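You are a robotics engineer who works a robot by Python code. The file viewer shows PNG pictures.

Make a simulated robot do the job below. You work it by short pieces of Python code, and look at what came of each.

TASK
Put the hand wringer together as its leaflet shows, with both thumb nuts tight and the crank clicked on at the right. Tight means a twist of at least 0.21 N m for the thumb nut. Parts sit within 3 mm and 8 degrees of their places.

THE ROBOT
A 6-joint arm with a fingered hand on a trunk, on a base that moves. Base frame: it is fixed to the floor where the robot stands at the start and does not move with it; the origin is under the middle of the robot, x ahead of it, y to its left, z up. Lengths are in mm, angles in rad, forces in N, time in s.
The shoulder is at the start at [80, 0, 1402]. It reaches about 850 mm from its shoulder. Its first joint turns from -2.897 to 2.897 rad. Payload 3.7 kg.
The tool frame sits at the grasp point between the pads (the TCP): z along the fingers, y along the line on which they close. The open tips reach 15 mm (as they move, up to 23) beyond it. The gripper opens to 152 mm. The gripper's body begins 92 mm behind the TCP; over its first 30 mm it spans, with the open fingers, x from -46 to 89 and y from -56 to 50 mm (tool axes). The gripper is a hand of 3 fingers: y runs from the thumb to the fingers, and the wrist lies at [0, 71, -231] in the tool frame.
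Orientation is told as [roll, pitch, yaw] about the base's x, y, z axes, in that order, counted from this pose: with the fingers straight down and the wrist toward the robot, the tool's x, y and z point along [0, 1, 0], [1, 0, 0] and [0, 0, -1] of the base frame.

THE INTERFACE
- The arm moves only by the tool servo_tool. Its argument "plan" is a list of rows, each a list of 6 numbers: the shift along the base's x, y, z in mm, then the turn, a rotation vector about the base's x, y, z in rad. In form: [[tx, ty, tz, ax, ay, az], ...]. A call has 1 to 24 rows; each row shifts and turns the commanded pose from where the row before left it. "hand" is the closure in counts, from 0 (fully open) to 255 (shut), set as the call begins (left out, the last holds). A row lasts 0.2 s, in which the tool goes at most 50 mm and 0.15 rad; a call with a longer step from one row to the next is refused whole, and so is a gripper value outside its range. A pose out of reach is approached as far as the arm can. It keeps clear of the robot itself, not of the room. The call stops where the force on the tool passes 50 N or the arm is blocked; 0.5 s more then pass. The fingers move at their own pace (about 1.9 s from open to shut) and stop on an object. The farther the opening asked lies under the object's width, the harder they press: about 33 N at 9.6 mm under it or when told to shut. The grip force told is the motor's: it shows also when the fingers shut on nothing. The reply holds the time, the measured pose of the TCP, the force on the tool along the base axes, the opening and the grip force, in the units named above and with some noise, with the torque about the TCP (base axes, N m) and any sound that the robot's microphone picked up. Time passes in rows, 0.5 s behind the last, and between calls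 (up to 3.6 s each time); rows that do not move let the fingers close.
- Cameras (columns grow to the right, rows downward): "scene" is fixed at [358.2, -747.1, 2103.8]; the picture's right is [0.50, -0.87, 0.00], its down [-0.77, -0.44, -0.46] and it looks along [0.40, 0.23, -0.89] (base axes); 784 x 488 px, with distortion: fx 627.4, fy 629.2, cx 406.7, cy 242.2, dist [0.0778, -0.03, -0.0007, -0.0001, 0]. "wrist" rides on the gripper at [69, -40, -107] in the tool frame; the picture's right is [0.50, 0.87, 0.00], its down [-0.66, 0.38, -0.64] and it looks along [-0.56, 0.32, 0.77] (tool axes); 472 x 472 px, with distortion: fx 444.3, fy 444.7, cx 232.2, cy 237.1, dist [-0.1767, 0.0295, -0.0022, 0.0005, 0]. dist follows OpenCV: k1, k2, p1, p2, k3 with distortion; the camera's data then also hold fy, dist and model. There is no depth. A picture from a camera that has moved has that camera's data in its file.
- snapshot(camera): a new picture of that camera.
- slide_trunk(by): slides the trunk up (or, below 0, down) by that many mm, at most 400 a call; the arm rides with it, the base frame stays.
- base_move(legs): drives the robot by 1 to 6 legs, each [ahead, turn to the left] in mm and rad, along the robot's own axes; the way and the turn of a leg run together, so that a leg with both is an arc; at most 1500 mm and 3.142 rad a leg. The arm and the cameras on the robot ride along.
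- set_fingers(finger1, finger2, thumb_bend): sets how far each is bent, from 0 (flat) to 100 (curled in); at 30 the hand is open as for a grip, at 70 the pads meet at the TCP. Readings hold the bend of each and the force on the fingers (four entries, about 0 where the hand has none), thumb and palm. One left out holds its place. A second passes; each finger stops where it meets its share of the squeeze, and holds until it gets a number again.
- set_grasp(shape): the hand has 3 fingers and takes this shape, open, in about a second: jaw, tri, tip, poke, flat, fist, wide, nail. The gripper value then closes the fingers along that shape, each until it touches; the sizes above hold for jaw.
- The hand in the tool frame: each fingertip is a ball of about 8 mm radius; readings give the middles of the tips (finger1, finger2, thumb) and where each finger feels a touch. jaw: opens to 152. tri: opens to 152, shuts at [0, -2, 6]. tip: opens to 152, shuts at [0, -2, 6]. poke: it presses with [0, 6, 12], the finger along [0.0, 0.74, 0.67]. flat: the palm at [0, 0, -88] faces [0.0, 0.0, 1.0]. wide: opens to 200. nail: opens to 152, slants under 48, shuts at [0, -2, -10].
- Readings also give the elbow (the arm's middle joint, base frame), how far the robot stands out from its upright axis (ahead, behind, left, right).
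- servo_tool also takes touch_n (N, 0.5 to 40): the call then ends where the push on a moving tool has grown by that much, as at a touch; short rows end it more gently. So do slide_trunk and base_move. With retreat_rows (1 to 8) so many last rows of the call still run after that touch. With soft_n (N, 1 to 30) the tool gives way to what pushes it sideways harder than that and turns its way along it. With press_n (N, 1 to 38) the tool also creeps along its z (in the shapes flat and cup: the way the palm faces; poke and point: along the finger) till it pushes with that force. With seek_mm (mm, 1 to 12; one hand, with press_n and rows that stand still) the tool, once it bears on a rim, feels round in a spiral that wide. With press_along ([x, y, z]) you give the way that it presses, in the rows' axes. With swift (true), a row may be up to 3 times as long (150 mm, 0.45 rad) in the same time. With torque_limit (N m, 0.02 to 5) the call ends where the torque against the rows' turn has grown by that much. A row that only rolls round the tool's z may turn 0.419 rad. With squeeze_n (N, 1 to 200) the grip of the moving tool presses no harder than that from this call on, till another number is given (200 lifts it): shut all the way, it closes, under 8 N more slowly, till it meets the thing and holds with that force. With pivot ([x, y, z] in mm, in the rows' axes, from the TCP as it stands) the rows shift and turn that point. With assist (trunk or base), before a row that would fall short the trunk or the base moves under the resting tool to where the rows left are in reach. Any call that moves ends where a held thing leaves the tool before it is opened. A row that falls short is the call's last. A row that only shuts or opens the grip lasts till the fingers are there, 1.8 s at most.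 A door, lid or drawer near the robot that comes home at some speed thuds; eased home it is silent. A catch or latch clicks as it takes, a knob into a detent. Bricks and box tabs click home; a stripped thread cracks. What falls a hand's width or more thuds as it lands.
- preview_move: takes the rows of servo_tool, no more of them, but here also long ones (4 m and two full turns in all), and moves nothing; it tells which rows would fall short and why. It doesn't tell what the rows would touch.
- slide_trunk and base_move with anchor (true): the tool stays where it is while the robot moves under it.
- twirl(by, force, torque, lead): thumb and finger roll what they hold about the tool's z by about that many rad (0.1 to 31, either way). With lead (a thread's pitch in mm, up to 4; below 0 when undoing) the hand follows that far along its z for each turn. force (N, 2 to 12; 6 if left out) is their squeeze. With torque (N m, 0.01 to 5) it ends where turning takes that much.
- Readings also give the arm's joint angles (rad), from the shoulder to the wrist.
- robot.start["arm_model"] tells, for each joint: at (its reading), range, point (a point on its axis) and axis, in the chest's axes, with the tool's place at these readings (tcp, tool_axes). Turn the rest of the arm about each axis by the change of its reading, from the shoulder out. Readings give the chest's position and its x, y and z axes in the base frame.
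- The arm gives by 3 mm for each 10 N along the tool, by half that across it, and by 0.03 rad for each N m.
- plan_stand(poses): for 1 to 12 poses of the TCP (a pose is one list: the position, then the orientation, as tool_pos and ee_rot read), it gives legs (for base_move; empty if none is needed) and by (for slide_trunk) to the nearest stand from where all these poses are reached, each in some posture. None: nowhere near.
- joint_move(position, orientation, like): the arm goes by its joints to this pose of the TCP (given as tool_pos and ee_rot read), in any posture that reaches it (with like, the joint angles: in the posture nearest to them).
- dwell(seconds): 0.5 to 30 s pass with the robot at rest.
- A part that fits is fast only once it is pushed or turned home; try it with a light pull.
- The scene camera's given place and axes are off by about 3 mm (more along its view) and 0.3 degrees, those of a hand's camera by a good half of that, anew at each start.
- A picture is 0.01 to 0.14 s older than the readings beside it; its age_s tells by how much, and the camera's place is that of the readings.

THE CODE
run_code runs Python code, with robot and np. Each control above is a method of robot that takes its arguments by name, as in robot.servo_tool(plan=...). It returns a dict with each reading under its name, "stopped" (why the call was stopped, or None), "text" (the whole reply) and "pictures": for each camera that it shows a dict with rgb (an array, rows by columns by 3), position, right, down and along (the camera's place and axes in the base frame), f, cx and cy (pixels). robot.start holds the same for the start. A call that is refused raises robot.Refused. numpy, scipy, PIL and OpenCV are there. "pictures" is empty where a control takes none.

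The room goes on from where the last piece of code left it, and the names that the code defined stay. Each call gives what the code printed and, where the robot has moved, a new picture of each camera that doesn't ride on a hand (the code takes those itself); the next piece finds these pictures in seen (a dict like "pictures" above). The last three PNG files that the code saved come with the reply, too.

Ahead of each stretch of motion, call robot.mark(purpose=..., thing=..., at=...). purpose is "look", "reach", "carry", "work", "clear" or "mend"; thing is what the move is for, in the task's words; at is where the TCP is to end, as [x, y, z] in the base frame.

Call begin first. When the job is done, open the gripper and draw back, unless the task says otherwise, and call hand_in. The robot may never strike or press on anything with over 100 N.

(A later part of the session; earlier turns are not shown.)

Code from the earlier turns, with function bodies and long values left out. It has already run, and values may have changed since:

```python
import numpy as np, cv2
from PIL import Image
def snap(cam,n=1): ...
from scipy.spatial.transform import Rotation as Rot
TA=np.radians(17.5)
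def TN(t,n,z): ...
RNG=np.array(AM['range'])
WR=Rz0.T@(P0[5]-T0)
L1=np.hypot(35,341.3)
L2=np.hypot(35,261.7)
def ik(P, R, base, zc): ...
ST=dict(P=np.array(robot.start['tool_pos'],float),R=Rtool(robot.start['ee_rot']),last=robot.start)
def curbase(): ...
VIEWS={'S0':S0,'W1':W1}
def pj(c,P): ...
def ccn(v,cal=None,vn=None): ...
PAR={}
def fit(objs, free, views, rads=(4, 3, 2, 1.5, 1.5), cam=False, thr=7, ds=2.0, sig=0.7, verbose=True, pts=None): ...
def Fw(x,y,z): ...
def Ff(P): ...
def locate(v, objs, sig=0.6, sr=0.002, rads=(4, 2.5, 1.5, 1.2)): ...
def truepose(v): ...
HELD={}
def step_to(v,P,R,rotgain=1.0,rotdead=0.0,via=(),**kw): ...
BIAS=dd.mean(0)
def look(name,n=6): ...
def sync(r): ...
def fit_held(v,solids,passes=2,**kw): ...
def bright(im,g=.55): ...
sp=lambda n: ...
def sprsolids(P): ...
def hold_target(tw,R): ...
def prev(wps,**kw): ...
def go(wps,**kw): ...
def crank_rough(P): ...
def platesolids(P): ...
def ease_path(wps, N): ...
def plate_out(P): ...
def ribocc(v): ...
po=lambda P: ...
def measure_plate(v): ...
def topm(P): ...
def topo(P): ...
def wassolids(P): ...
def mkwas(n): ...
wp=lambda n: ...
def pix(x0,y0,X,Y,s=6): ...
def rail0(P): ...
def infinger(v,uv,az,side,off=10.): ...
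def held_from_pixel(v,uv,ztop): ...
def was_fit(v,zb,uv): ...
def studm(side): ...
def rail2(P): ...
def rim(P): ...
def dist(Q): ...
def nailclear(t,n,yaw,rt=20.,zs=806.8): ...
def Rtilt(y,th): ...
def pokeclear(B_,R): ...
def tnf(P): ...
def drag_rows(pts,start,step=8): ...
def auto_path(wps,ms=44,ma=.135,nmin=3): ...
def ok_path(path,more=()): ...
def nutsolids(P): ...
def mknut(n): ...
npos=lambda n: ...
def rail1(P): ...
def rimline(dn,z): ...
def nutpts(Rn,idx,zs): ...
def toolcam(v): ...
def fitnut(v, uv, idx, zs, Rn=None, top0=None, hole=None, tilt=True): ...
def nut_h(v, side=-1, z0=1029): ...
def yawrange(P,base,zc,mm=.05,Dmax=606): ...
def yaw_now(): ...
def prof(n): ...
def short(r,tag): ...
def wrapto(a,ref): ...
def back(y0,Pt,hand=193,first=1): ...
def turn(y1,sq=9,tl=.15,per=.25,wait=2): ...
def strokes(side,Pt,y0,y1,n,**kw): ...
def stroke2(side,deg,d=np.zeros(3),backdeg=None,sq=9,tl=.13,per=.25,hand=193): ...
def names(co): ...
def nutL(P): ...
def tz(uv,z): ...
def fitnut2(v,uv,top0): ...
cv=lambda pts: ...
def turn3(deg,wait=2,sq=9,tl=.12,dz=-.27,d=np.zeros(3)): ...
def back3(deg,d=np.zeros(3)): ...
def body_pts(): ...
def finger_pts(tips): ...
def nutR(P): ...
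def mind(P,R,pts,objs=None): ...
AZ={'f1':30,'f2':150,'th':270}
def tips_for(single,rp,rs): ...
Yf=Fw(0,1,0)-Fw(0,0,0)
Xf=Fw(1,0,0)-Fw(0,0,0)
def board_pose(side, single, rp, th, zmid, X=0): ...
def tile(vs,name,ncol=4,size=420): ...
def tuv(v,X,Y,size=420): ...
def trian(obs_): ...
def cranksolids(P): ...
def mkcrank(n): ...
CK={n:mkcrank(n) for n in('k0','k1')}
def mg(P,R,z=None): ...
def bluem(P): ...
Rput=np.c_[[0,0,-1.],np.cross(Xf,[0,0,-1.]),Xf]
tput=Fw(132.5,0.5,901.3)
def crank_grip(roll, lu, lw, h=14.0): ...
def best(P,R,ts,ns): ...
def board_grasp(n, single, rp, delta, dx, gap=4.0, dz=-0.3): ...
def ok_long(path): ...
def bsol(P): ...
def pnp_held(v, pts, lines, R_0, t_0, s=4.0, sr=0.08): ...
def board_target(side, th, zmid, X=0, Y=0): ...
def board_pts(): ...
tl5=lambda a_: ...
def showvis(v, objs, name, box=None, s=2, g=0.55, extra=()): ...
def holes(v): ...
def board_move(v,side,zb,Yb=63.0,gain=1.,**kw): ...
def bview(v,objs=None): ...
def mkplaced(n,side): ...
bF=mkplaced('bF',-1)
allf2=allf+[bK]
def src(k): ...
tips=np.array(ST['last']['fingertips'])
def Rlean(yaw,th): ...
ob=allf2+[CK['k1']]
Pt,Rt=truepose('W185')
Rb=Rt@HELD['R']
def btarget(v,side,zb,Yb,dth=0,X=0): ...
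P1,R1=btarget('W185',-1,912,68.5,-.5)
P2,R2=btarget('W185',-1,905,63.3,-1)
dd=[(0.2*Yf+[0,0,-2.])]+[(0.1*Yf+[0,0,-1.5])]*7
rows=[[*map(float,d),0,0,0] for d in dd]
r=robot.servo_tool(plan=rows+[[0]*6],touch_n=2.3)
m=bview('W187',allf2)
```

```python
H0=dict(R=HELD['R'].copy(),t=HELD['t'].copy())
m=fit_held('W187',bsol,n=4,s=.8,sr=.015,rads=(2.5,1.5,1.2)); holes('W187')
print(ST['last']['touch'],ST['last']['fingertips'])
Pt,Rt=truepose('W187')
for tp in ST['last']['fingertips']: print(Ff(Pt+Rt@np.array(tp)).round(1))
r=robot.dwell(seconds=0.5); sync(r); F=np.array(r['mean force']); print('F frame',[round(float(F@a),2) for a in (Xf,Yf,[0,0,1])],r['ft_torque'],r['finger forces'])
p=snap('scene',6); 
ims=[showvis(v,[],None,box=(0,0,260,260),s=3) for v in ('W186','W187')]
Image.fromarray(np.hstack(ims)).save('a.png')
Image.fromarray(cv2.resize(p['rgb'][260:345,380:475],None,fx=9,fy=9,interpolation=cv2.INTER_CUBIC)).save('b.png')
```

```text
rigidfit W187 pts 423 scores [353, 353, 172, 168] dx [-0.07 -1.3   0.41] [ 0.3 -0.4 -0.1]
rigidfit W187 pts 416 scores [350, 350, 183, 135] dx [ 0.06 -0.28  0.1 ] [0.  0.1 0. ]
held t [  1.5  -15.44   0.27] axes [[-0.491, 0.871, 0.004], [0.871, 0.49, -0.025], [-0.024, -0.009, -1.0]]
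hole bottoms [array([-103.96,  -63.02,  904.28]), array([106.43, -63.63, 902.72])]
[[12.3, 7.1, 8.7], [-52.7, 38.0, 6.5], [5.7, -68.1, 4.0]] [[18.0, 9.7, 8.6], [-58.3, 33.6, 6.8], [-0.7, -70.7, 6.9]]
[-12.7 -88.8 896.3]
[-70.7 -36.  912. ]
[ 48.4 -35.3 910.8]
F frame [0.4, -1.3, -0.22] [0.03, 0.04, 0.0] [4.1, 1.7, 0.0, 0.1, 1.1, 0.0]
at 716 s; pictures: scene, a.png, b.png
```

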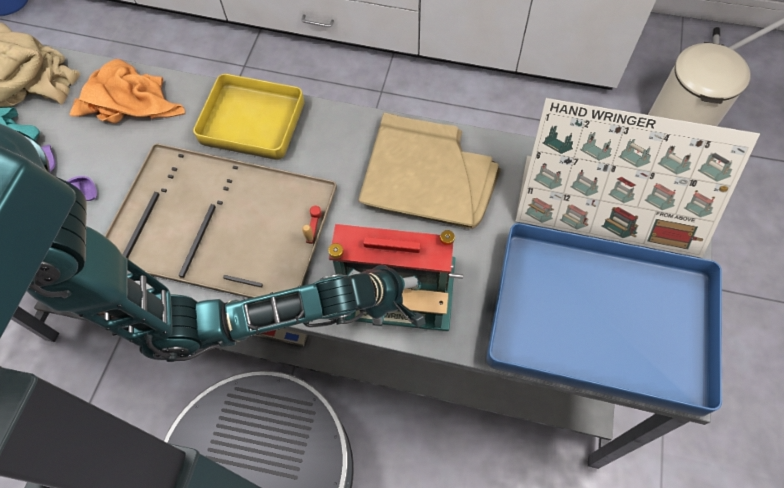

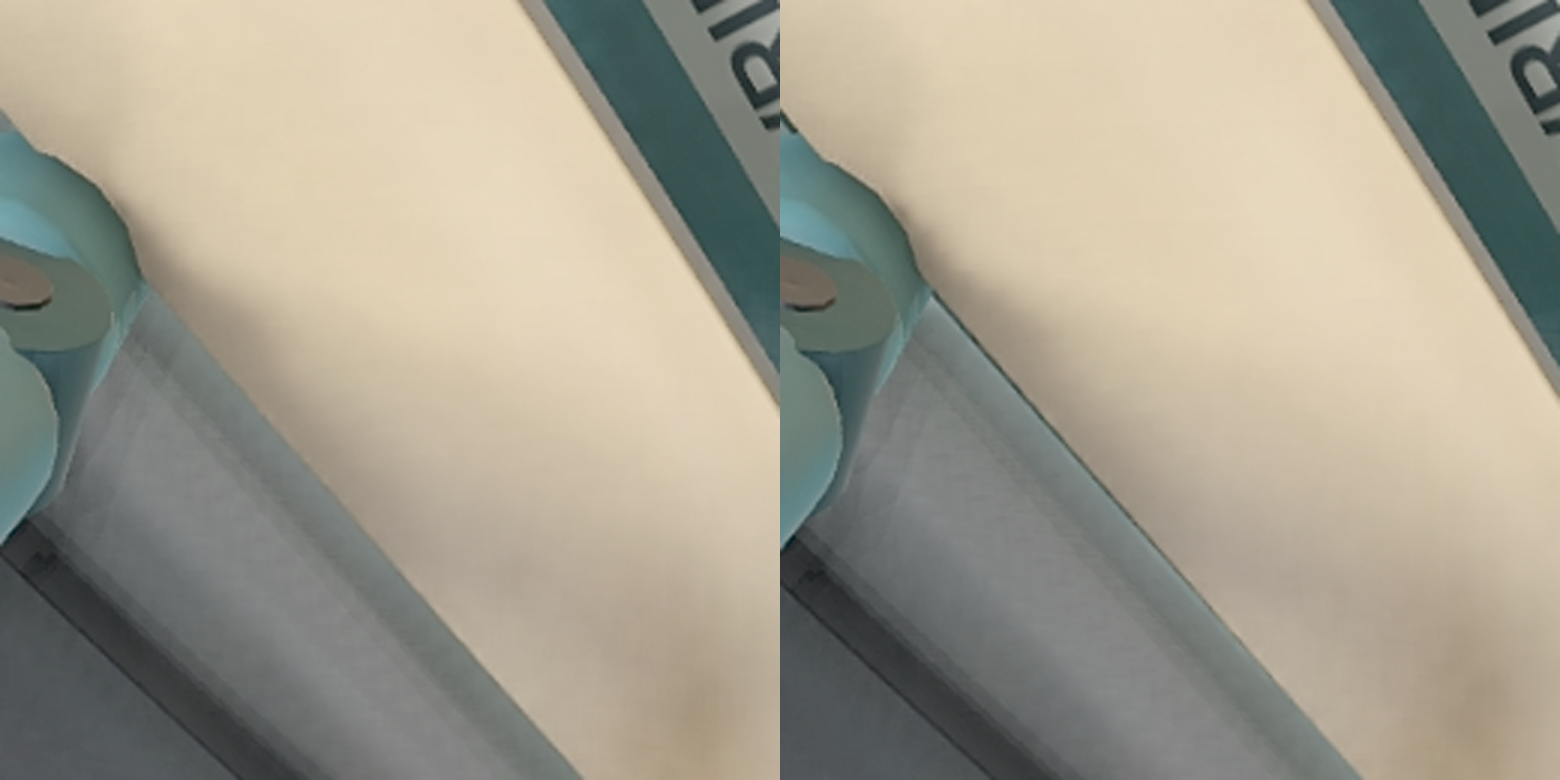

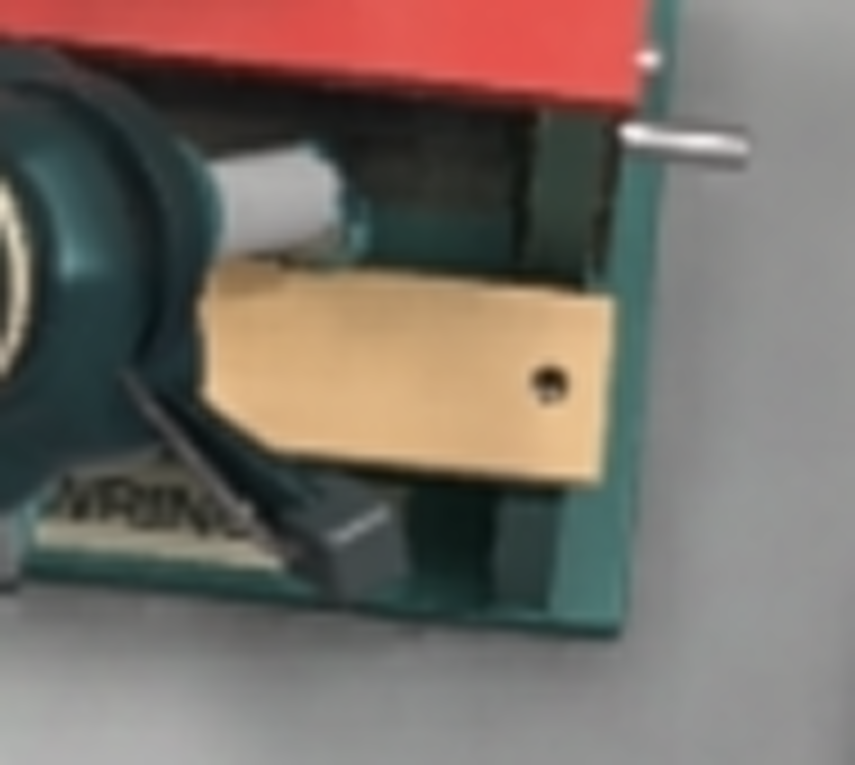

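```python
dd=[(-0.6*Yf+[0,0,-.8]),(-0.3*Yf+[0,0,-1.5])]+[(0.05*Yf+[0,0,-1.5])]*5
rows=[[*map(float,d),0,0,0] for d in dd]
robot.mark(purpose='carry',thing='front board',at=(ST['P']+np.sum(dd,0)).round().tolist())
r=robot.servo_tool(plan=rows+[[0]*6]*2,touch_n=3); sync(r); short(r,'lower'); print(r['bend'],r.get('mean force'))
F=np.array(r.get('mean force') or r['ft_force']); print('F frame',[round(float(F@a),2) for a in (Xf,Yf,[0,0,1])])
m=bview('W188',allf2)
p=snap('scene',6); 
Image.fromarray(cv2.resize(p['rgb'][260:345,380:475],None,fx=9,fy=9,interpolation=cv2.INTER_CUBIC)).save('a.png')
showvis('W188',allf2+[m],'b.png',s=2)
```

```text
lower t718 P [-13.8 -73.6 902.6] yaw127 F [-0.2, 0.4, -0.1] T [0.04, 0.05, 0.01] gap 69.2 ff [2.9, 1.0, 1.9] stopped in row 8: the force on the tool changed by as much as was asked; the commanded pose now lies on the row's line, as far along as the tool got 
[63.0, 38.0, 41.0] None
F frame [-0.45, -0.03, -0.1]
locate W188 265 0.11 [ 0.2687  0.5577 -0.579  -0.0013  0.0004 -0.0006]
hole bottoms [array([-103.75,  -64.31,  896.8 ]), array([106.65, -64.42, 895.18])]
kin [-12.9 -72.8 902.6] vis [-12.7 -72.1 902.1]
at 718 s; pictures: scene, a.png, b.png
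```

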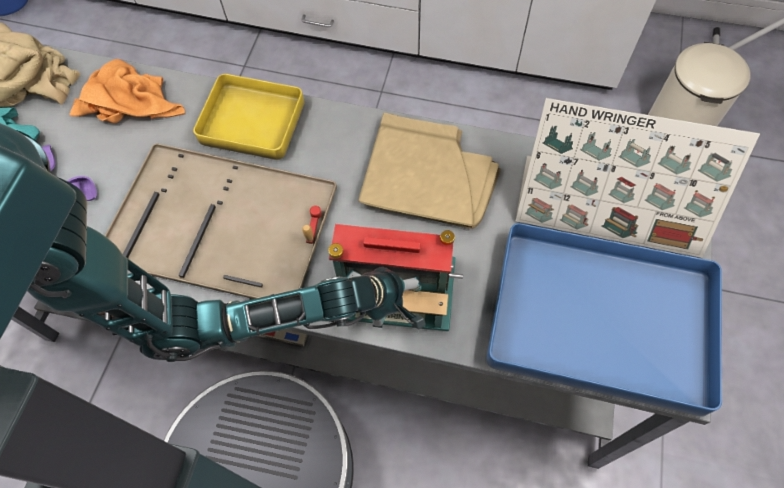

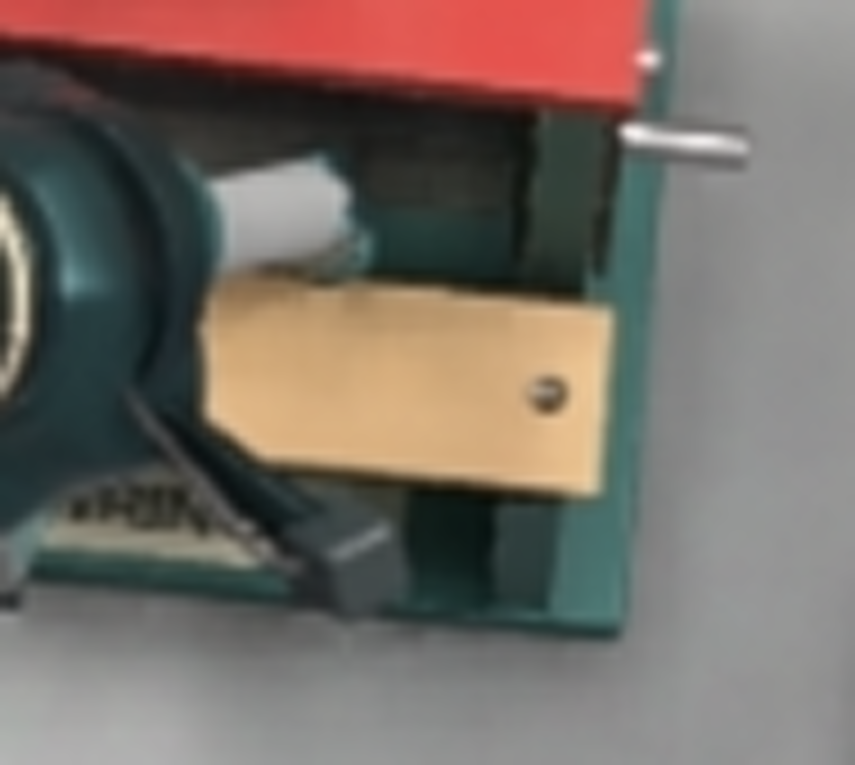

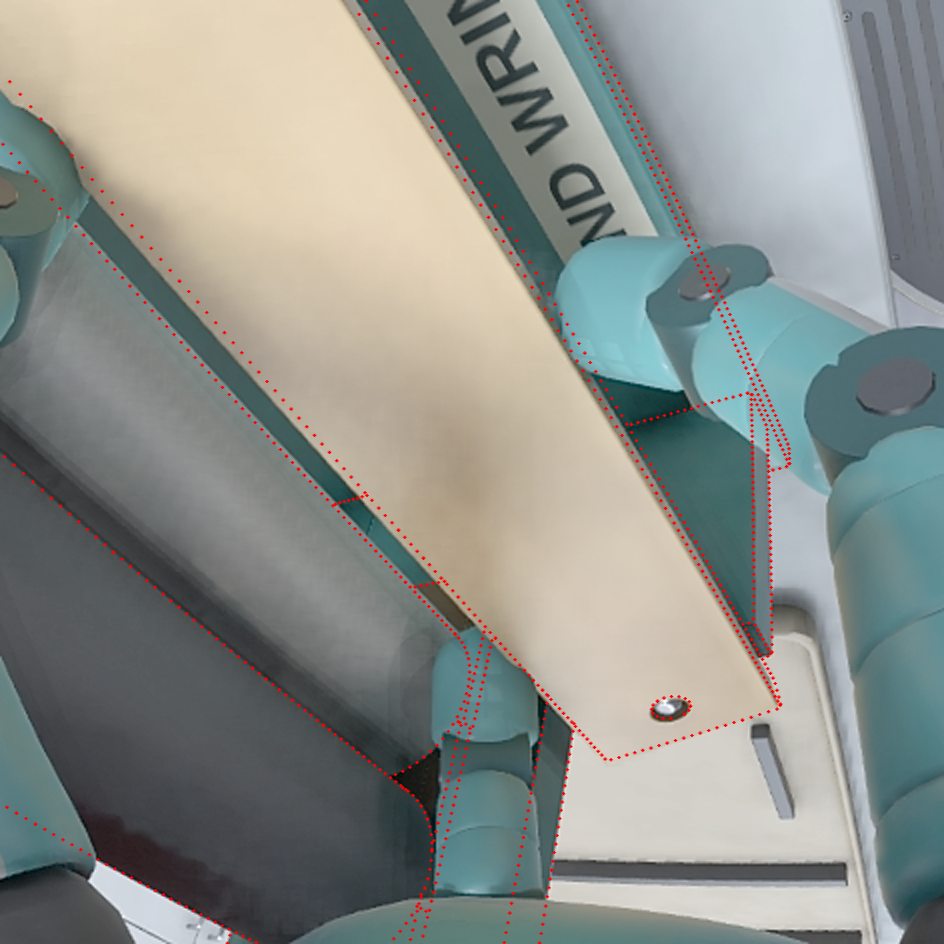

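```python
robot.mark(purpose='clear',thing='front board',at=(ST['P']+1.0*Yf+[0,0,-1]).round().tolist())
d=1.0*Yf+[0,0,-1.]
r=robot.servo_tool(plan=[[*map(float,d),0,0,0]]+[[0]*6]*3,hand=38); sync(r); short(r,'open'); print(r['bend'],r['fingertips'],r.get('touch'))
look('W189'); print({k:PAR[k] for k in PAR if k.startswith('bF')})
showvis('W189',allf2+[bF],'b.png',s=2)
```

```text
open t719 P [-13.  -73.  901.6] yaw127 F [-1.0, 0.3, -0.1] T [0.0, 0.01, -0.01] gap 127.7 ff [0.0, 0.0, 0.0]  
[38.0, 33.0, 38.0] [[60.3, 34.7, 8.2], [-67.7, 40.3, 5.9], [0.0, -74.3, 5.9]] None
{'bFdx': 0.0, 'bFdy': 0.0, 'bFz': 896.4, 'bFa': 0.0}
at 719 s; pictures: scene, b.png
```

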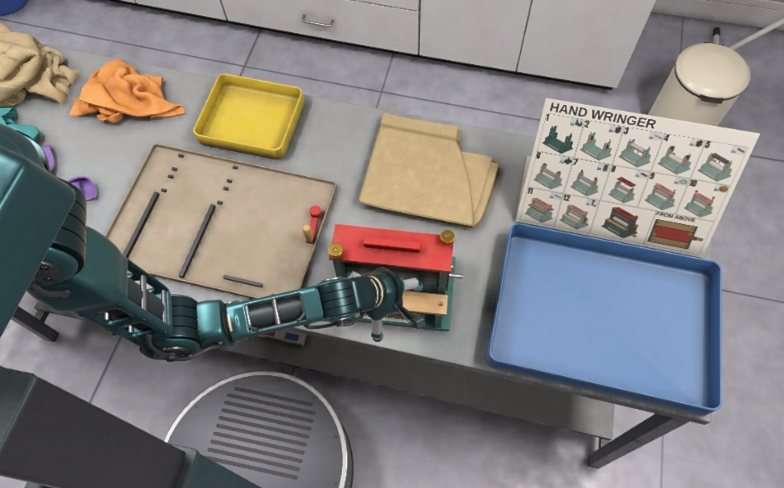

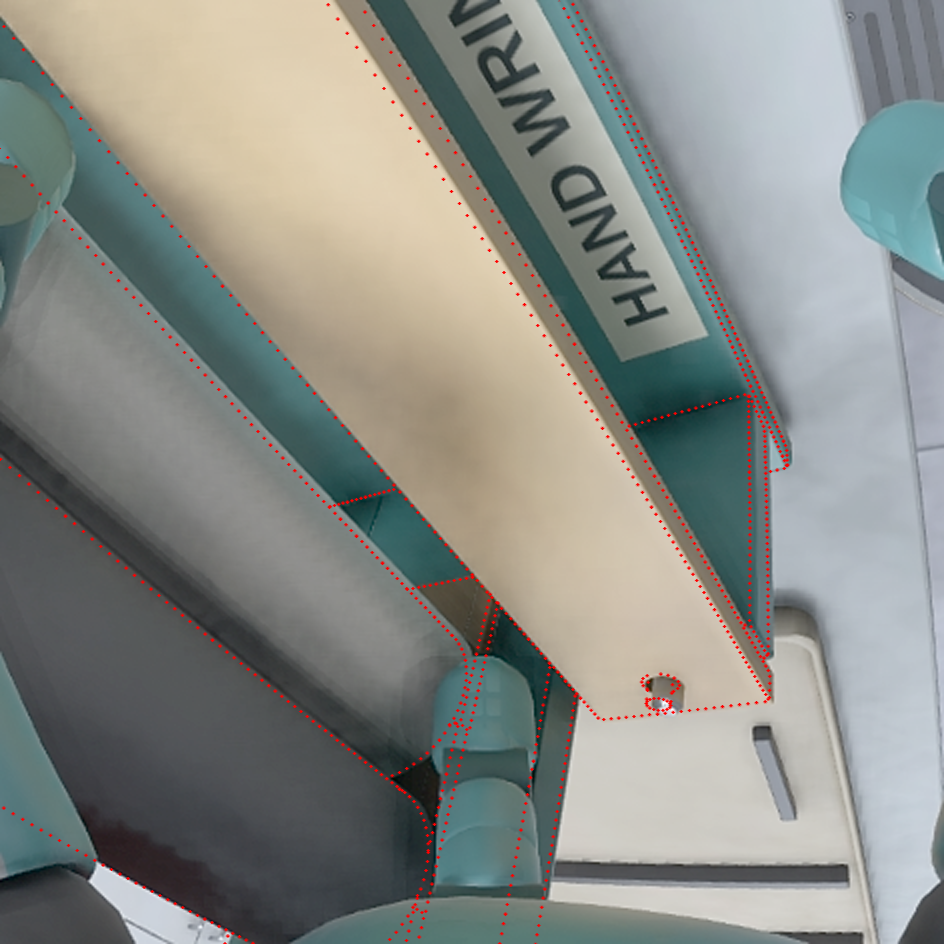

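```python
locate('W189',allf2)
fit([(bF,None)],{'bFdx':1.,'bFdy':1.,'bFz':1.,'bFa':.01},['W189'],rads=(4,2.5,1.5,1.2))
allf3=allf2+[bF]
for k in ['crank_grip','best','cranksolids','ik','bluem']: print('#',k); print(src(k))
print(Rput.round(3),tput.round(1),Ff(tput)); print({k:round(float(PAR[k]),3) for k in PAR if k.startswith('k')})
print(Xf,Yf,TA,BIAS)
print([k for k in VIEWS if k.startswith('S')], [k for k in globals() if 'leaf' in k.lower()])
```

```text
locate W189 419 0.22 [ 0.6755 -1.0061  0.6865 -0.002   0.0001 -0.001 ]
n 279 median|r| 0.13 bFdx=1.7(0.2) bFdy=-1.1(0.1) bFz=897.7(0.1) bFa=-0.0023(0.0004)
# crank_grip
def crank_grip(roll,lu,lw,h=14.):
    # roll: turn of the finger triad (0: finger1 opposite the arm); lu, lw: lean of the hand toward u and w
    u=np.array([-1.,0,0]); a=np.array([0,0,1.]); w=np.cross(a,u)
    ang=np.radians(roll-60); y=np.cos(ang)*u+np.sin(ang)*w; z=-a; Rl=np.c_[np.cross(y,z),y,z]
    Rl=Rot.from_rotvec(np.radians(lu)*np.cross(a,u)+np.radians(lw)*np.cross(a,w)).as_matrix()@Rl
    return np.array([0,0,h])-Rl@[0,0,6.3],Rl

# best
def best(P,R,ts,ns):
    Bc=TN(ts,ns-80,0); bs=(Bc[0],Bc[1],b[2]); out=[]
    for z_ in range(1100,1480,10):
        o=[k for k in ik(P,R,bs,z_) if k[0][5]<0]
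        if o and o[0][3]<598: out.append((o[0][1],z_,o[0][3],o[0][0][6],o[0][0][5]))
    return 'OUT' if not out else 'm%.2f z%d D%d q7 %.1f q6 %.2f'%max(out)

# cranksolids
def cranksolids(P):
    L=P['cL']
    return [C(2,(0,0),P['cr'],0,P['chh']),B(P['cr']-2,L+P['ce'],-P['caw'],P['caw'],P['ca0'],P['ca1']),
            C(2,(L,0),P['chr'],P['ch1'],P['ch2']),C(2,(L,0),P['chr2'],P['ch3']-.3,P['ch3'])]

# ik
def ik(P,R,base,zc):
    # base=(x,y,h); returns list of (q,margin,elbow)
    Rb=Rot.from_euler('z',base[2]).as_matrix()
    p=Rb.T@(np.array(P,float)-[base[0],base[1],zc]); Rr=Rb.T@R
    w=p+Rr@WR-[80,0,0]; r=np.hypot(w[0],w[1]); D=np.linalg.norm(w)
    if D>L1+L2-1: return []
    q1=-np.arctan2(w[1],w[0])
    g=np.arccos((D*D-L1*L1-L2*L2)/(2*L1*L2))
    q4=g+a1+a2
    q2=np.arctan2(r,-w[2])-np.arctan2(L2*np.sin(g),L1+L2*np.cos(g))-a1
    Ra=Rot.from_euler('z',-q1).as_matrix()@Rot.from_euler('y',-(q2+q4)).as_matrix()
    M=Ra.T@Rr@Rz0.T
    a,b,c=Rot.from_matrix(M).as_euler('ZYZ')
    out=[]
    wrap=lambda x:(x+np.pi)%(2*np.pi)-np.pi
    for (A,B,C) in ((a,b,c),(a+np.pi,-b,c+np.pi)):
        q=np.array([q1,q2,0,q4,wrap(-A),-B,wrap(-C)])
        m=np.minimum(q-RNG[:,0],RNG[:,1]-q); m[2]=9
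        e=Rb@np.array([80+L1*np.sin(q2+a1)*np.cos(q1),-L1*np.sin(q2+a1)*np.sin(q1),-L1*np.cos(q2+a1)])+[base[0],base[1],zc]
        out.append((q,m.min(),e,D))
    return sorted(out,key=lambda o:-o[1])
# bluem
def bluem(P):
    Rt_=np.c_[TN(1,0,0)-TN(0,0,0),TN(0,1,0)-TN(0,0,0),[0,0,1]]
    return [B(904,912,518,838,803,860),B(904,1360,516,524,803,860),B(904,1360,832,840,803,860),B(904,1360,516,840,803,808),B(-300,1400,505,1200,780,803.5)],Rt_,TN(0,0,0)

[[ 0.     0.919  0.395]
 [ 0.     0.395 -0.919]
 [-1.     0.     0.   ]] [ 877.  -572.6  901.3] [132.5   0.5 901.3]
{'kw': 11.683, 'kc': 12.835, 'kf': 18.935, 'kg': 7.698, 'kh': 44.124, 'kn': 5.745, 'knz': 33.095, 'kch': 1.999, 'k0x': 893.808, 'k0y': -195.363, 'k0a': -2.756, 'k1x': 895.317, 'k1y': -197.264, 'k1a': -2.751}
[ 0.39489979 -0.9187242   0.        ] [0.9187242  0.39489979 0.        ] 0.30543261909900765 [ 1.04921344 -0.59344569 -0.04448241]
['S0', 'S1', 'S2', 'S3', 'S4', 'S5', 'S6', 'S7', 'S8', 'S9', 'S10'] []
at 719 s; pictures: none, as the robot has not moved
```

```python
S_,Rk_,tk_=CK['k1'](PAR); print({k:round(float(PAR[k]),2) for k in PAR if k.startswith('c') and len(k)<=4})
cand=[]
for v in VIEWS:
    if 'Rt' not in VIEWS[v]: continue
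    c=ccn(v); u=pj(c,np.array([tk_+[0,0,10],tk_+Rk_@[69,0,30]]))
    if (u>15).all() and (u<457).all(): cand.append((round(np.linalg.norm(c['position']-tk_)),v,u.mean(0).round()))
cand.sort(key=lambda x:x[0]); print(cand[:14])
cs=[]
tipw=Fw(140,0.5,901.3)
for v in VIEWS:
    if 'Rt' not in VIEWS[v]: continue
    c=ccn(v); u=pj(c,tipw[None])
    if (u>15).all() and (u<457).all(): cs.append((round(np.linalg.norm(c['position']-tipw)),v,u[0].round()))
cs.sort(key=lambda x:x[0]); print(cs[:30])
def crop(v,u,h,s):
    im=bright(VIEWS[v]['rgb']); im=cv2.copyMakeBorder(im,h,h,h,h,cv2.BORDER_CONSTANT); x,y=int(u[0]),int(u[1])
    o=cv2.resize(im[y:y+2*h,x:x+2*h],None,fx=s,fy=s,interpolation=cv2.INTER_CUBIC); cv2.putText(o,v,(4,18),0,.6,(255,0,0),2); return o
Image.fromarray(np.vstack([np.hstack([crop(v,u,90,2) for _,v,u in cand[i:i+4]]) for i in (0,4)])).save('a.png')
p=snap('scene',10); Image.fromarray(cv2.resize(p['rgb'][95:260,510:765],None,fx=6,fy=6,interpolation=cv2.INTER_CUBIC)).save('b.png')
```

```text
{'cAx': 642.1, 'cAy': 174.36, 'cAa': -4.32, 'cBx': 594.99, 'cBy': 80.45, 'cBa': -2.75, 'cw': 11.62, 'cc': 12.89, 'cf': 19.05, 'cg': 7.74, 'ch': 15.79, 'cpr': 3.77, 'cph': 30.85, 'cLdx': 0.0, 'cLdy': 0.0, 'cLz': 951.7, 'cRdx': 0.0, 'cRdy': 0.0, 'cRz': 951.7, 'cL': 69.55, 'cr': 12.81, 'chh': 19.54, 'ce': 8.46, 'caw': 7.06, 'ca0': 0.25, 'ca1': 7.75, 'chr': 10.54, 'ch1': 38.0, 'ch2': 55.0, 'chr2': 6.95, 'ch3': 61.94}
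[(314, 'W17', array([143., 403.])), (314, 'W18', array([143., 403.])), (332, 'W16', array([149., 359.])), (361, 'W51', array([264., 291.])), (362, 'W22', array([261., 291.])), (362, 'W23', array([263., 291.])), (402, 'W19', array([165., 200.])), (411, 'W143', array([ 64., 189.])), (411, 'W145', array([ 64., 190.])), (412, 'W144', array([ 63., 189.])), (422, 'W21', array([258., 224.])), (433, 'W20', array([254., 213.])), (433, 'W50', array([263., 216.])), (442, 'W188', array([176., 352.]))]
[(166, 'W14', array([139.,  77.])), (166, 'W15', array([139.,  77.])), (170, 'W45', array([144.,  75.])), (232, 'W165', array([322.,  50.])), (236, 'W13', array([173.,  32.])), (238, 'W130', array([323.,  49.])), (239, 'W129', array([323.,  48.])), (241, 'W128', array([322.,  46.])), (242, 'W162', array([318.,  84.])), (243, 'W127', array([321.,  46.])), (245, 'W126', array([319.,  45.])), (249, 'W125', array([319.,  40.])), (252, 'W12', array([174.,  25.])), (255, 'W161', array([315.,  75.])), (274, 'W160', array([320.,  55.])), (335, 'W2', array([107., 115.]))]
at 719 s; pictures: a.png, b.png
```

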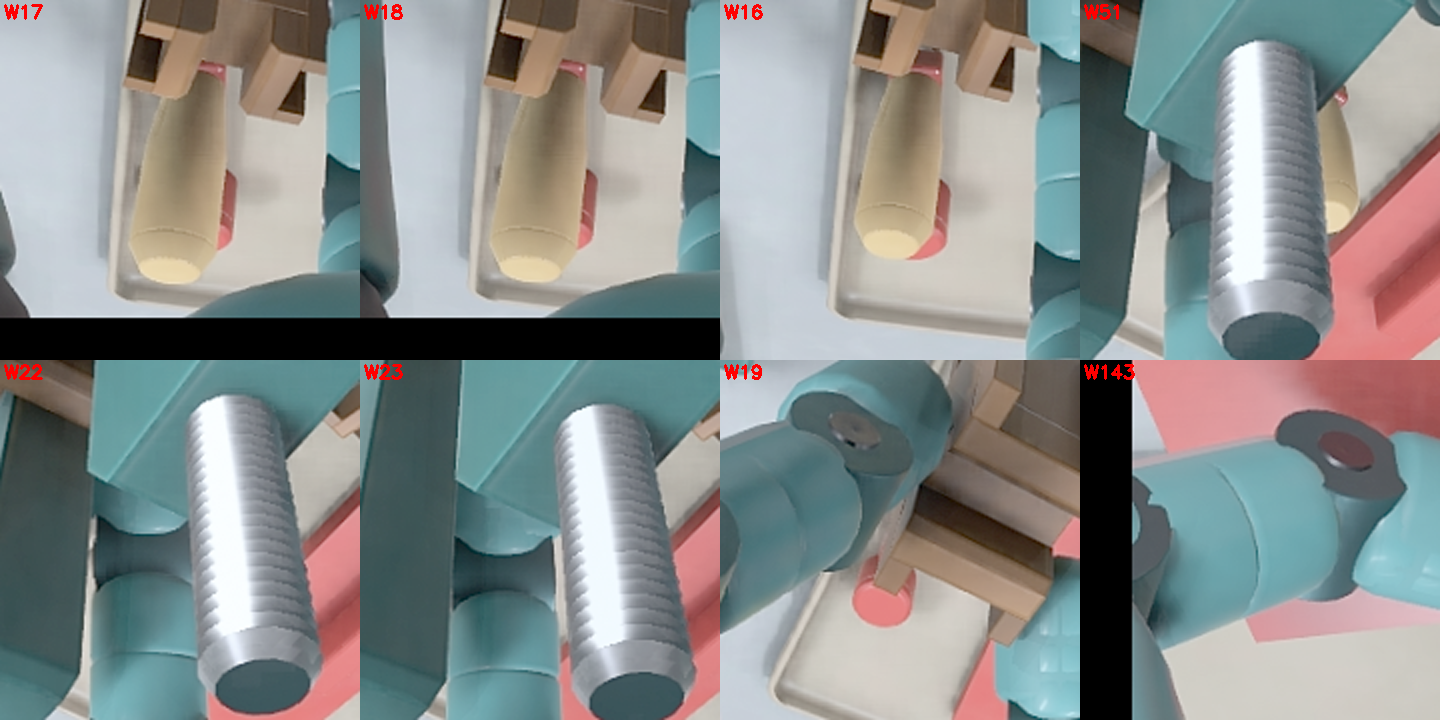

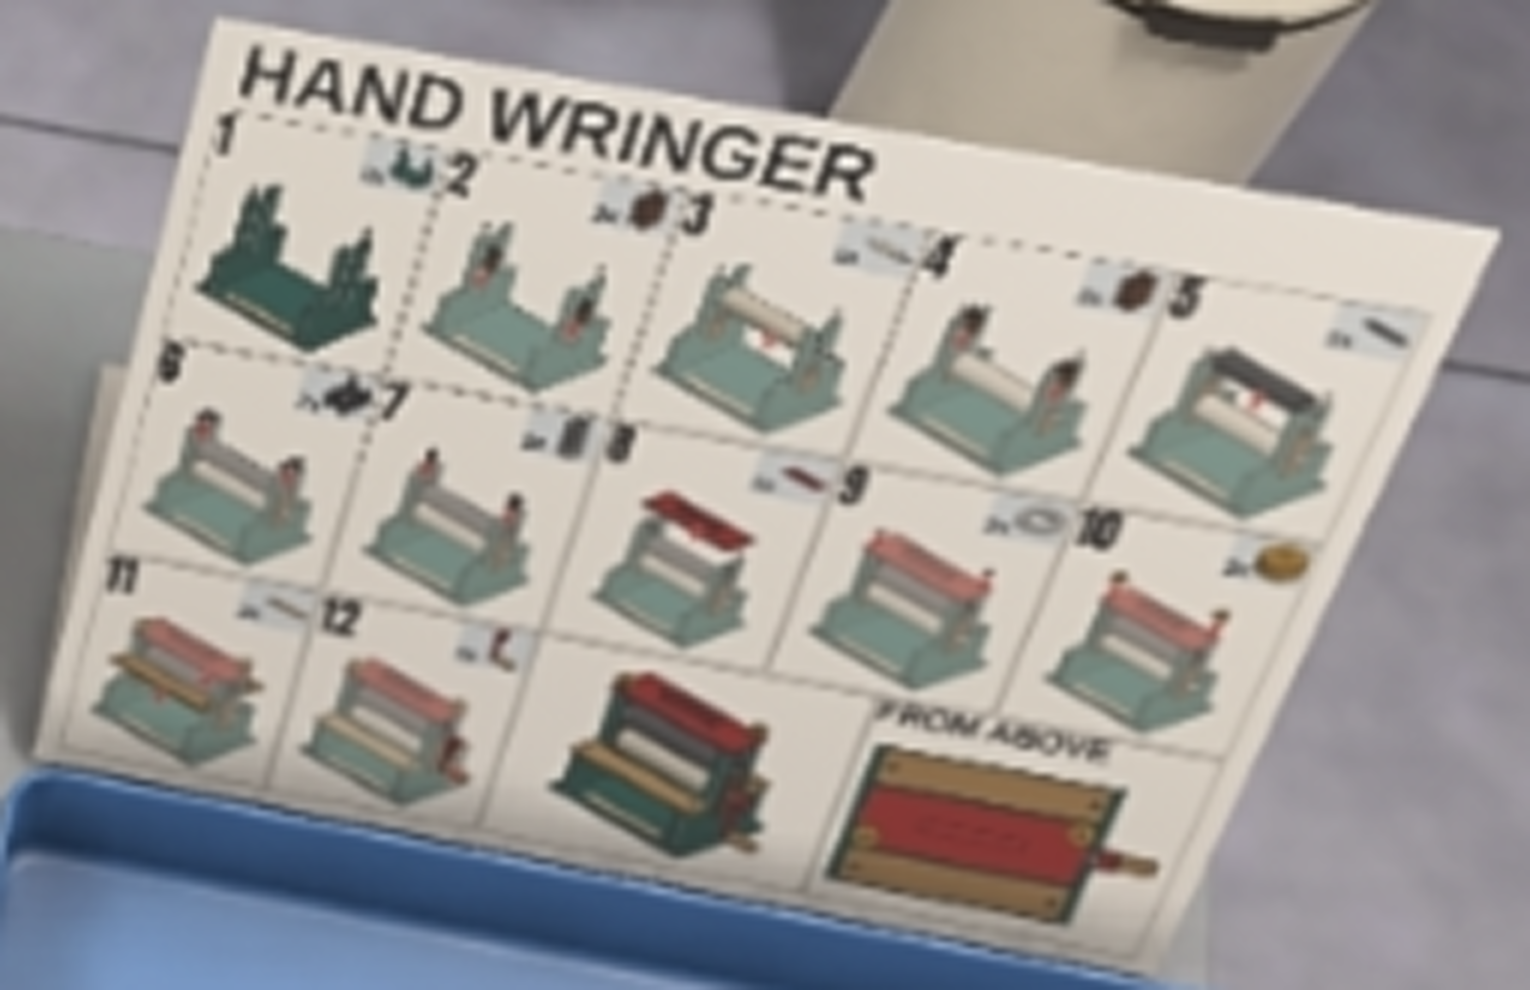

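```python
b,zc=curbase()
S_,Rk_,tk_=CK['k1'](PAR)
def tipsr(r): return [np.array([r*np.cos(np.radians(a)),r*np.sin(np.radians(a)),6.3]) for a in AZ.values()]
def bestn(P,R,ts,ns,hd=None):
    Bc=TN(ts,ns,0)-80*np.array([np.cos(b[2] if hd is None else hd),np.sin(b[2] if hd is None else hd),0]); bs=(Bc[0],Bc[1],b[2] if hd is None else hd); out=[]
    for z_ in range(1000,1480,20):
        o=[k for k in ik(P,R,bs,z_) if k[0][5]<0]
        if o and o[0][3]<598: out.append((o[0][1],z_,o[0][3],o[0][0][6],o[0][0][5],o[0][0][1],ts,ns))
    return max(out) if out else (-9,)
for roll in (0,120,240):
  for lu,lw in ((0,0),(12,0),(0,12),(0,-12),(10,10),(10,-10)):
    pl,Rl=crank_grip(roll,lu,lw); Pp,Rp=tput+Rput@pl,Rput@Rl; Pk,Rk=tk_+Rk_@pl,Rk_@Rl
    cl=mind(Pp,Rp,body_pts(),[bluem]); cf=mind(Pp,Rp,finger_pts(tipsr(20)),[bluem]+allf3)
    res=[bestn(Pp,Rp,ts,360) for ts in (343,500,700,850,1000,1150)]
    print(roll,lu,lw,'clr %.0f %.0f'%(cl[0],cf[0]),'| pick',best(Pk,Rk,343,360),'| put',['%.2f'%x[0]+('' if len(x)<2 else '/z%d/q7 %.1f'%(x[1],x[3])) for x in res])
print(RNG)
```

```text
0 0 0 clr 9 4 | pick m0.05 z1370 D594 q7 0.7 q6 -1.96 | put ['-9.00', '-9.00', '-0.64/z1220/q7 -1.8', '-0.33/z1340/q7 -1.5', '-0.09/z1380/q7 -1.3', '0.13/z1360/q7 -0.9']
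0 12 0 clr 25 5 | pick m-0.21 z1280 D597 q7 0.8 q6 -2.22 | put ['-9.00', '-9.00', '-0.48/z1280/q7 -1.7', '-0.27/z1380/q7 -1.4', '-0.03/z1420/q7 -1.1', '0.25/z1420/q7 -0.9']
0 0 12 clr 7 4 | pick m0.25 z1410 D596 q7 0.7 q6 -1.76 | put ['-9.00', '-9.00', '-0.55/z1260/q7 -1.6', '-0.29/z1360/q7 -1.4', '0.09/z1420/q7 -1.3', '0.41/z1420/q7 -1.1']
0 0 -12 clr 2 4 | pick m-0.12 z1320 D597 q7 0.6 q6 -2.12 | put ['-9.00', '-9.00', '-0.82/z1160/q7 -2.0', '-0.46/z1300/q7 -1.6', '-0.24/z1340/q7 -1.3', '-0.04/z1320/q7 -1.0']
0 10 10 clr 22 5 | pick m-0.05 z1330 D595 q7 0.9 q6 -2.06 | put ['-9.00', '-9.00', '-0.45/z1300/q7 -1.6', '-0.19/z1400/q7 -1.4', '0.19/z1460/q7 -1.2', '0.39/z1440/q7 -0.9']
0 10 -10 clr 19 5 | pick m-0.34 z1240 D595 q7 0.9 q6 -2.35 | put ['-9.00', '-9.00', '-0.66/z1220/q7 -1.9', '-0.40/z1340/q7 -1.5', '-0.17/z1380/q7 -1.2', '0.02/z1360/q7 -0.9']
120 0 0 clr -8 4 | pick m0.49 z1430 D597 q7 -1.1 q6 -1.52 | put ['-9.00', '-9.00', '0.06/z1260/q7 -2.9', '0.27/z1280/q7 -2.7', '0.61/z1240/q7 -2.4', '0.77/z1280/q7 -2.2']
120 12 0 clr 16 5 | pick m0.16 z1340 D593 q7 -1.3 q6 -1.84 | put ['-9.00', '-9.00', '0.08/z1280/q7 -2.9', '0.28/z1300/q7 -2.7', '0.60/z1280/q7 -2.4', '0.79/z1320/q7 -2.1']
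120 0 12 clr -8 4 | pick m0.41 z1420 D597 q7 -1.0 q6 -1.59 | put ['-9.00', '-0.06/z1000/q7 -2.6', '0.18/z1280/q7 -2.8', '0.39/z1280/q7 -2.6', '0.58/z1260/q7 -2.3', '0.85/z1320/q7 -2.1']
120 0 -12 clr -8 4 | pick m0.50 z1420 D596 q7 -1.3 q6 -1.51 | put ['-9.00', '-9.00', '-0.05/z1240/q7 -3.0', '0.16/z1280/q7 -2.8', '0.48/z1260/q7 -2.5', '0.77/z1220/q7 -2.2']
120 10 10 clr 12 5 | pick m0.22 z1360 D597 q7 -1.2 q6 -1.79 | put ['-9.00', '-0.03/z1060/q7 -2.9', '0.16/z1280/q7 -2.8', '0.35/z1280/q7 -2.6', '0.60/z1300/q7 -2.4', '0.88/z1360/q7 -2.1']
120 10 -10 clr 11 5 | pick m0.23 z1350 D594 q7 -1.4 q6 -1.78 | put ['-9.00', '-9.00', '0.04/z1340/q7 3.0', '0.19/z1300/q7 -2.8', '0.49/z1280/q7 -2.5', '0.78/z1280/q7 -2.2']
240 0 0 clr -33 4 | pick m0.49 z1470 D563 q7 2.5 q6 -0.71 | put ['-9.00', '-9.00', '0.15/z1000/q7 2.5', '0.37/z1020/q7 2.4', '0.57/z1040/q7 2.2', '0.68/z1080/q7 1.8']
240 12 0 clr 18 5 | pick m0.35 z1470 D589 q7 2.7 q6 -0.78 | put ['-9.00', '-9.00', '0.08/z1000/q7 2.6', '0.39/z1000/q7 2.6', '0.53/z1060/q7 2.3', '0.73/z1140/q7 1.9']
240 0 12 clr -33 4 | pick m0.25 z1470 D555 q7 2.8 q6 -0.61 | put ['-9.00', '-9.00', '0.28/z1000/q7 2.5', '0.45/z1000/q7 2.4', '0.58/z1100/q7 1.9', '0.66/z1120/q7 1.6']
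240 0 -12 clr -33 4 | pick m0.69 z1470 D582 q7 2.3 q6 -0.79 | put ['-9.00', '-9.00', '0.02/z1000/q7 2.6', '0.29/z1000/q7 2.5', '0.50/z1000/q7 2.3', '0.68/z1000/q7 2.1']
240 10 10 clr 9 5 | pick m0.19 z1190 D428 q7 2.8 q6 -1.78 | put ['-9.00', '-9.00', '0.20/z1000/q7 2.5', '0.46/z1000/q7 2.5', '0.54/z1120/q7 2.1', '0.80/z1200/q7 1.5']
240 10 -10 clr 9 5 | pick m0.51 z1460 D592 q7 2.5 q6 -0.85 | put ['-9.00', '-9.00', '-0.02/z1000/q7 2.6', '0.31/z1000/q7 2.6', '0.52/z1020/q7 2.4', '0.71/z1060/q7 2.1']
[[-2.86234  2.86234]
 [-1.15192  2.16421]
 [ 0.       0.     ]
 [ 0.03491  2.56563]
 [-2.86234  2.86234]
 [-2.00713  0.95993]
 [-3.00197  3.00197]]
at 719 s; pictures: none, as the robot has not moved
```

```python
print(L1,L2,WR)
def arm_eval(P,R,bs,z_,objs):
    o=[k for k in ik(P,R,bs,z_) if k[0][5]<0]
    if not o or o[0][3]>598: return None
    q,m,e,D=o[0]; w=P+R@WR; sh=np.array([bs[0]+80*np.cos(bs[2]),bs[1]+80*np.sin(bs[2]),z_])
    pts=[(e+(w-e)*s,52 if s<.2 or s>.85 else 45) for s in np.linspace(0,1,12)]+[(sh+(e-sh)*s,60) for s in (.6,.8,1.)]
    return m,q,e,D,mind(np.zeros(3),np.eye(3),pts,objs)[0]
def basefor(ts,ns,hd): 
    Bc=TN(ts,ns,0)-80*np.array([np.cos(hd),np.sin(hd),0]); return (Bc[0],Bc[1],hd)
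for roll,lu,lw in ((240,14,0),(240,14,8),(230,14,0),(250,14,0),(120,12,0),(120,12,8),(0,6,12)):
    pl,Rl=crank_grip(roll,lu,lw); Pp,Rp=tput+Rput@pl,Rput@Rl; Pk,Rk=tk_+Rk_@pl,Rk_@Rl
    print('==',roll,lu,lw,'body clr %.0f'%mind(Pp,Rp,body_pts(),[bluem])[0],'wrist',tnf(Pp+Rp@WR).round(),'cam',tnf(Pp+Rp@[69,-40,-107]).round())
    for ts in (750,850,950,1050,1150):
        bs=basefor(ts,365,b[2]); o=[];ok=[]
        for z_ in range(1100,1480,20):
            e=arm_eval(Pp,Rp,bs,z_,[bluem])
            if e and e[4]>12: o.append((e[0],z_,e[4],e[1][6],e[1][5],e[3]))
            e=arm_eval(Pk,Rk,bs,z_,[bluem]+allf3)
            if e and e[4]>15: ok.append((e[0],z_,e[4],e[1][6],e[1][5],e[3]))
        print(ts,'put',('m%.2f z%d clr%.0f q7 %.2f q6 %.2f D%d'%max(o)) if o else None,'| pick',('m%.2f z%d clr%.0f q7 %.2f q6 %.2f D%d'%max(ok)) if ok else None)
```

```text
343.0899153283291 264.03009298184173 [   0.12217868   70.69611142 -230.50325984]
== 240 14 0 body clr 27 wrist [1069.  691.  890.] cam [917. 744. 968.]
750 put m-0.36 z1220 clr18 q7 2.00 q6 -2.36 D562 | pick m0.49 z1380 clr62 q7 -2.51 q6 -0.97 D597
850 put m-0.21 z1260 clr22 q7 1.84 q6 -2.22 D539 | pick None
950 put m-0.01 z1280 clr24 q7 1.69 q6 -2.02 D521 | pick None
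1050 put m0.26 z1280 clr19 q7 1.58 q6 -1.75 D508 | pick None
1150 put m0.53 z1280 clr21 q7 1.44 q6 -1.48 D514 | pick None
== 240 14 8 body clr 27 wrist [1070.  657.  890.] cam [926. 730. 969.]
750 put m-0.31 z1240 clr23 q7 1.89 q6 -2.32 D557 | pick m0.49 z1340 clr42 q7 -2.51 q6 -1.15 D594
850 put m-0.17 z1280 clr24 q7 1.73 q6 -2.17 D534 | pick None
950 put m0.08 z1280 clr13 q7 1.66 q6 -1.92 D501 | pick None
1050 put m0.34 z1300 clr19 q7 1.45 q6 -1.66 D503 | pick None
1150 put m0.64 z1300 clr20 q7 1.29 q6 -1.37 D509 | pick None
== 230 14 0 body clr 27 wrist [1070.  678.  891.] cam [919. 750. 955.]
750 put m-0.26 z1220 clr13 q7 2.13 q6 -2.27 D555 | pick m0.63 z1340 clr28 q7 -2.37 q6 -1.22 D584
850 put m-0.12 z1260 clr20 q7 1.98 q6 -2.12 D531 | pick None
950 put m0.09 z1280 clr20 q7 1.84 q6 -1.91 D513 | pick None
1050 put m0.37 z1280 clr15 q7 1.72 q6 -1.63 D499 | pick None
1150 put m0.65 z1280 clr17 q7 1.58 q6 -1.35 D505 | pick None
== 250 14 0 body clr 27 wrist [1068.  703.  891.] cam [915. 736. 979.]
750 put m-0.46 z1220 clr24 q7 1.86 q6 -2.46 D568 | pick m0.26 z1380 clr54 q7 -2.75 q6 -0.95 D593
850 put m-0.31 z1260 clr26 q7 1.70 q6 -2.32 D545 | pick None
950 put m-0.07 z1260 clr13 q7 1.63 q6 -2.08 D513 | pick None
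1050 put m0.15 z1280 clr23 q7 1.43 q6 -1.85 D515 | pick None
1150 put m0.45 z1260 clr12 q7 1.37 q6 -1.56 D506 | pick None
== 120 12 0 body clr 16 wrist [1053.  627.  985.] cam [950. 679. 847.]
750 put m0.13 z1300 clr78 q7 -2.88 q6 -1.87 D509 | pick None
850 put m0.27 z1300 clr68 q7 -2.71 q6 -1.74 D457 | pick None
950 put m0.46 z1280 clr56 q7 -2.49 q6 -1.54 D407 | pick None
1050 put m0.65 z1300 clr68 q7 -2.35 q6 -1.21 D409 | pick None
1150 put m0.80 z1340 clr85 q7 -2.21 q6 -0.84 D451 | pick None
== 120 12 8 body clr 17 wrist [1046.  595.  984.] cam [951. 662. 847.]
750 put m0.19 z1300 clr75 q7 -2.81 q6 -1.81 D489 | pick None
850 put m0.34 z1300 clr68 q7 -2.66 q6 -1.66 D436 | pick None
950 put m0.55 z1280 clr62 q7 -2.44 q6 -1.44 D386 | pick None
1050 put m0.64 z1320 clr78 q7 -2.32 q6 -1.02 D407 | pick None
1150 put m0.86 z1380 clr86 q7 -2.14 q6 -0.57 D469 | pick None
== 0 6 12 body clr 15 wrist [1061.  701.  962.] cam [924. 585. 952.]
750 put m-0.35 z1340 clr102 q7 -1.54 q6 -2.36 D593 | pick None
850 put m-0.17 z1400 clr102 q7 -1.41 q6 -2.17 D590 | pick None
950 put m0.06 z1440 clr102 q7 -1.30 q6 -1.94 D594 | pick None
1050 put m0.20 z1440 clr102 q7 -1.08 q6 -1.81 D584 | pick None
1150 put m0.43 z1440 clr102 q7 -0.97 q6 -1.58 D591 | pick None
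at 719 s; pictures: none, as the robot has not moved
```

```python
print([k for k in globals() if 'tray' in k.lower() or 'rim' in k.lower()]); print([k for k in PAR if k.startswith('t') or k.startswith('r')])
for _,v,u in cand[:40]: print(v,_,u,end='; ')
def cropm(v,u,h,s,objs):
    x0=int(np.clip(u[0]-h,0,472-2*h)); y0=int(np.clip(u[1]-h,0,472-2*h)); o=showvis(v,objs,None,box=(x0,y0,x0+2*h,y0+2*h),s=s); cv2.putText(o,'%s %d,%d'%(v,x0,y0),(4,18),0,.6,(255,0,0),2); return o
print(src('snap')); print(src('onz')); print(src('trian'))
vs=[x for x in cand if x[1] not in('W18','W23','W22','W51','W143','W144','W145')][:12]
Image.fromarray(np.vstack([np.hstack([cropm(v,u,90,2,[CK['k1']]) for _,v,u in vs[i:i+4]]) for i in (0,4,8)])).save('a.png')
```

```text
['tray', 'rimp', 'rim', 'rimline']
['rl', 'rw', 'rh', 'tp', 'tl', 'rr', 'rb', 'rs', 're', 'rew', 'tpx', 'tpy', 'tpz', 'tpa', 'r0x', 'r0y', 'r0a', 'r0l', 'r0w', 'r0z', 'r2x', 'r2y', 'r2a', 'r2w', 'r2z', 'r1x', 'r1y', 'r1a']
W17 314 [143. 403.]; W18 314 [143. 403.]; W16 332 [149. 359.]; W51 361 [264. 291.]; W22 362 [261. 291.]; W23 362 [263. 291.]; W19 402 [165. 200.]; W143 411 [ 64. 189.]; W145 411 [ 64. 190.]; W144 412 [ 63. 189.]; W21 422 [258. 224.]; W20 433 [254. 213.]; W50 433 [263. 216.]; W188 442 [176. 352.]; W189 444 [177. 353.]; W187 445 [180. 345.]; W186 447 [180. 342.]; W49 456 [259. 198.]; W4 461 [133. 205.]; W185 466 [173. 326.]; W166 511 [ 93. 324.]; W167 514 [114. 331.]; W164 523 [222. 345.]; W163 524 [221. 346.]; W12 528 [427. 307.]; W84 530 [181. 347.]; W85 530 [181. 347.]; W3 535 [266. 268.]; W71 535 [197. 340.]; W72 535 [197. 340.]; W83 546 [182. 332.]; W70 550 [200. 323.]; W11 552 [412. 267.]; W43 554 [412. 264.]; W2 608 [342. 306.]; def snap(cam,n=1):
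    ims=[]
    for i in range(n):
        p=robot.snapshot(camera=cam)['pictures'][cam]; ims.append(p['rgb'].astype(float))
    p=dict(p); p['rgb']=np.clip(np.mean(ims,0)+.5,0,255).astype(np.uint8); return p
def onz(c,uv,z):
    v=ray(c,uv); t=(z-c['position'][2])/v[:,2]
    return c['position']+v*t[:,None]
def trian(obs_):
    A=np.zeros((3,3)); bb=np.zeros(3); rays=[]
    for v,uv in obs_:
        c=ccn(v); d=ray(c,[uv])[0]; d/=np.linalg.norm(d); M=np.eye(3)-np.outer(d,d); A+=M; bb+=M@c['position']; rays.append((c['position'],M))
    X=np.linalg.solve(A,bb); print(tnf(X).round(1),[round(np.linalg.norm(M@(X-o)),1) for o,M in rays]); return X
at 719 s; pictures: a.png
```

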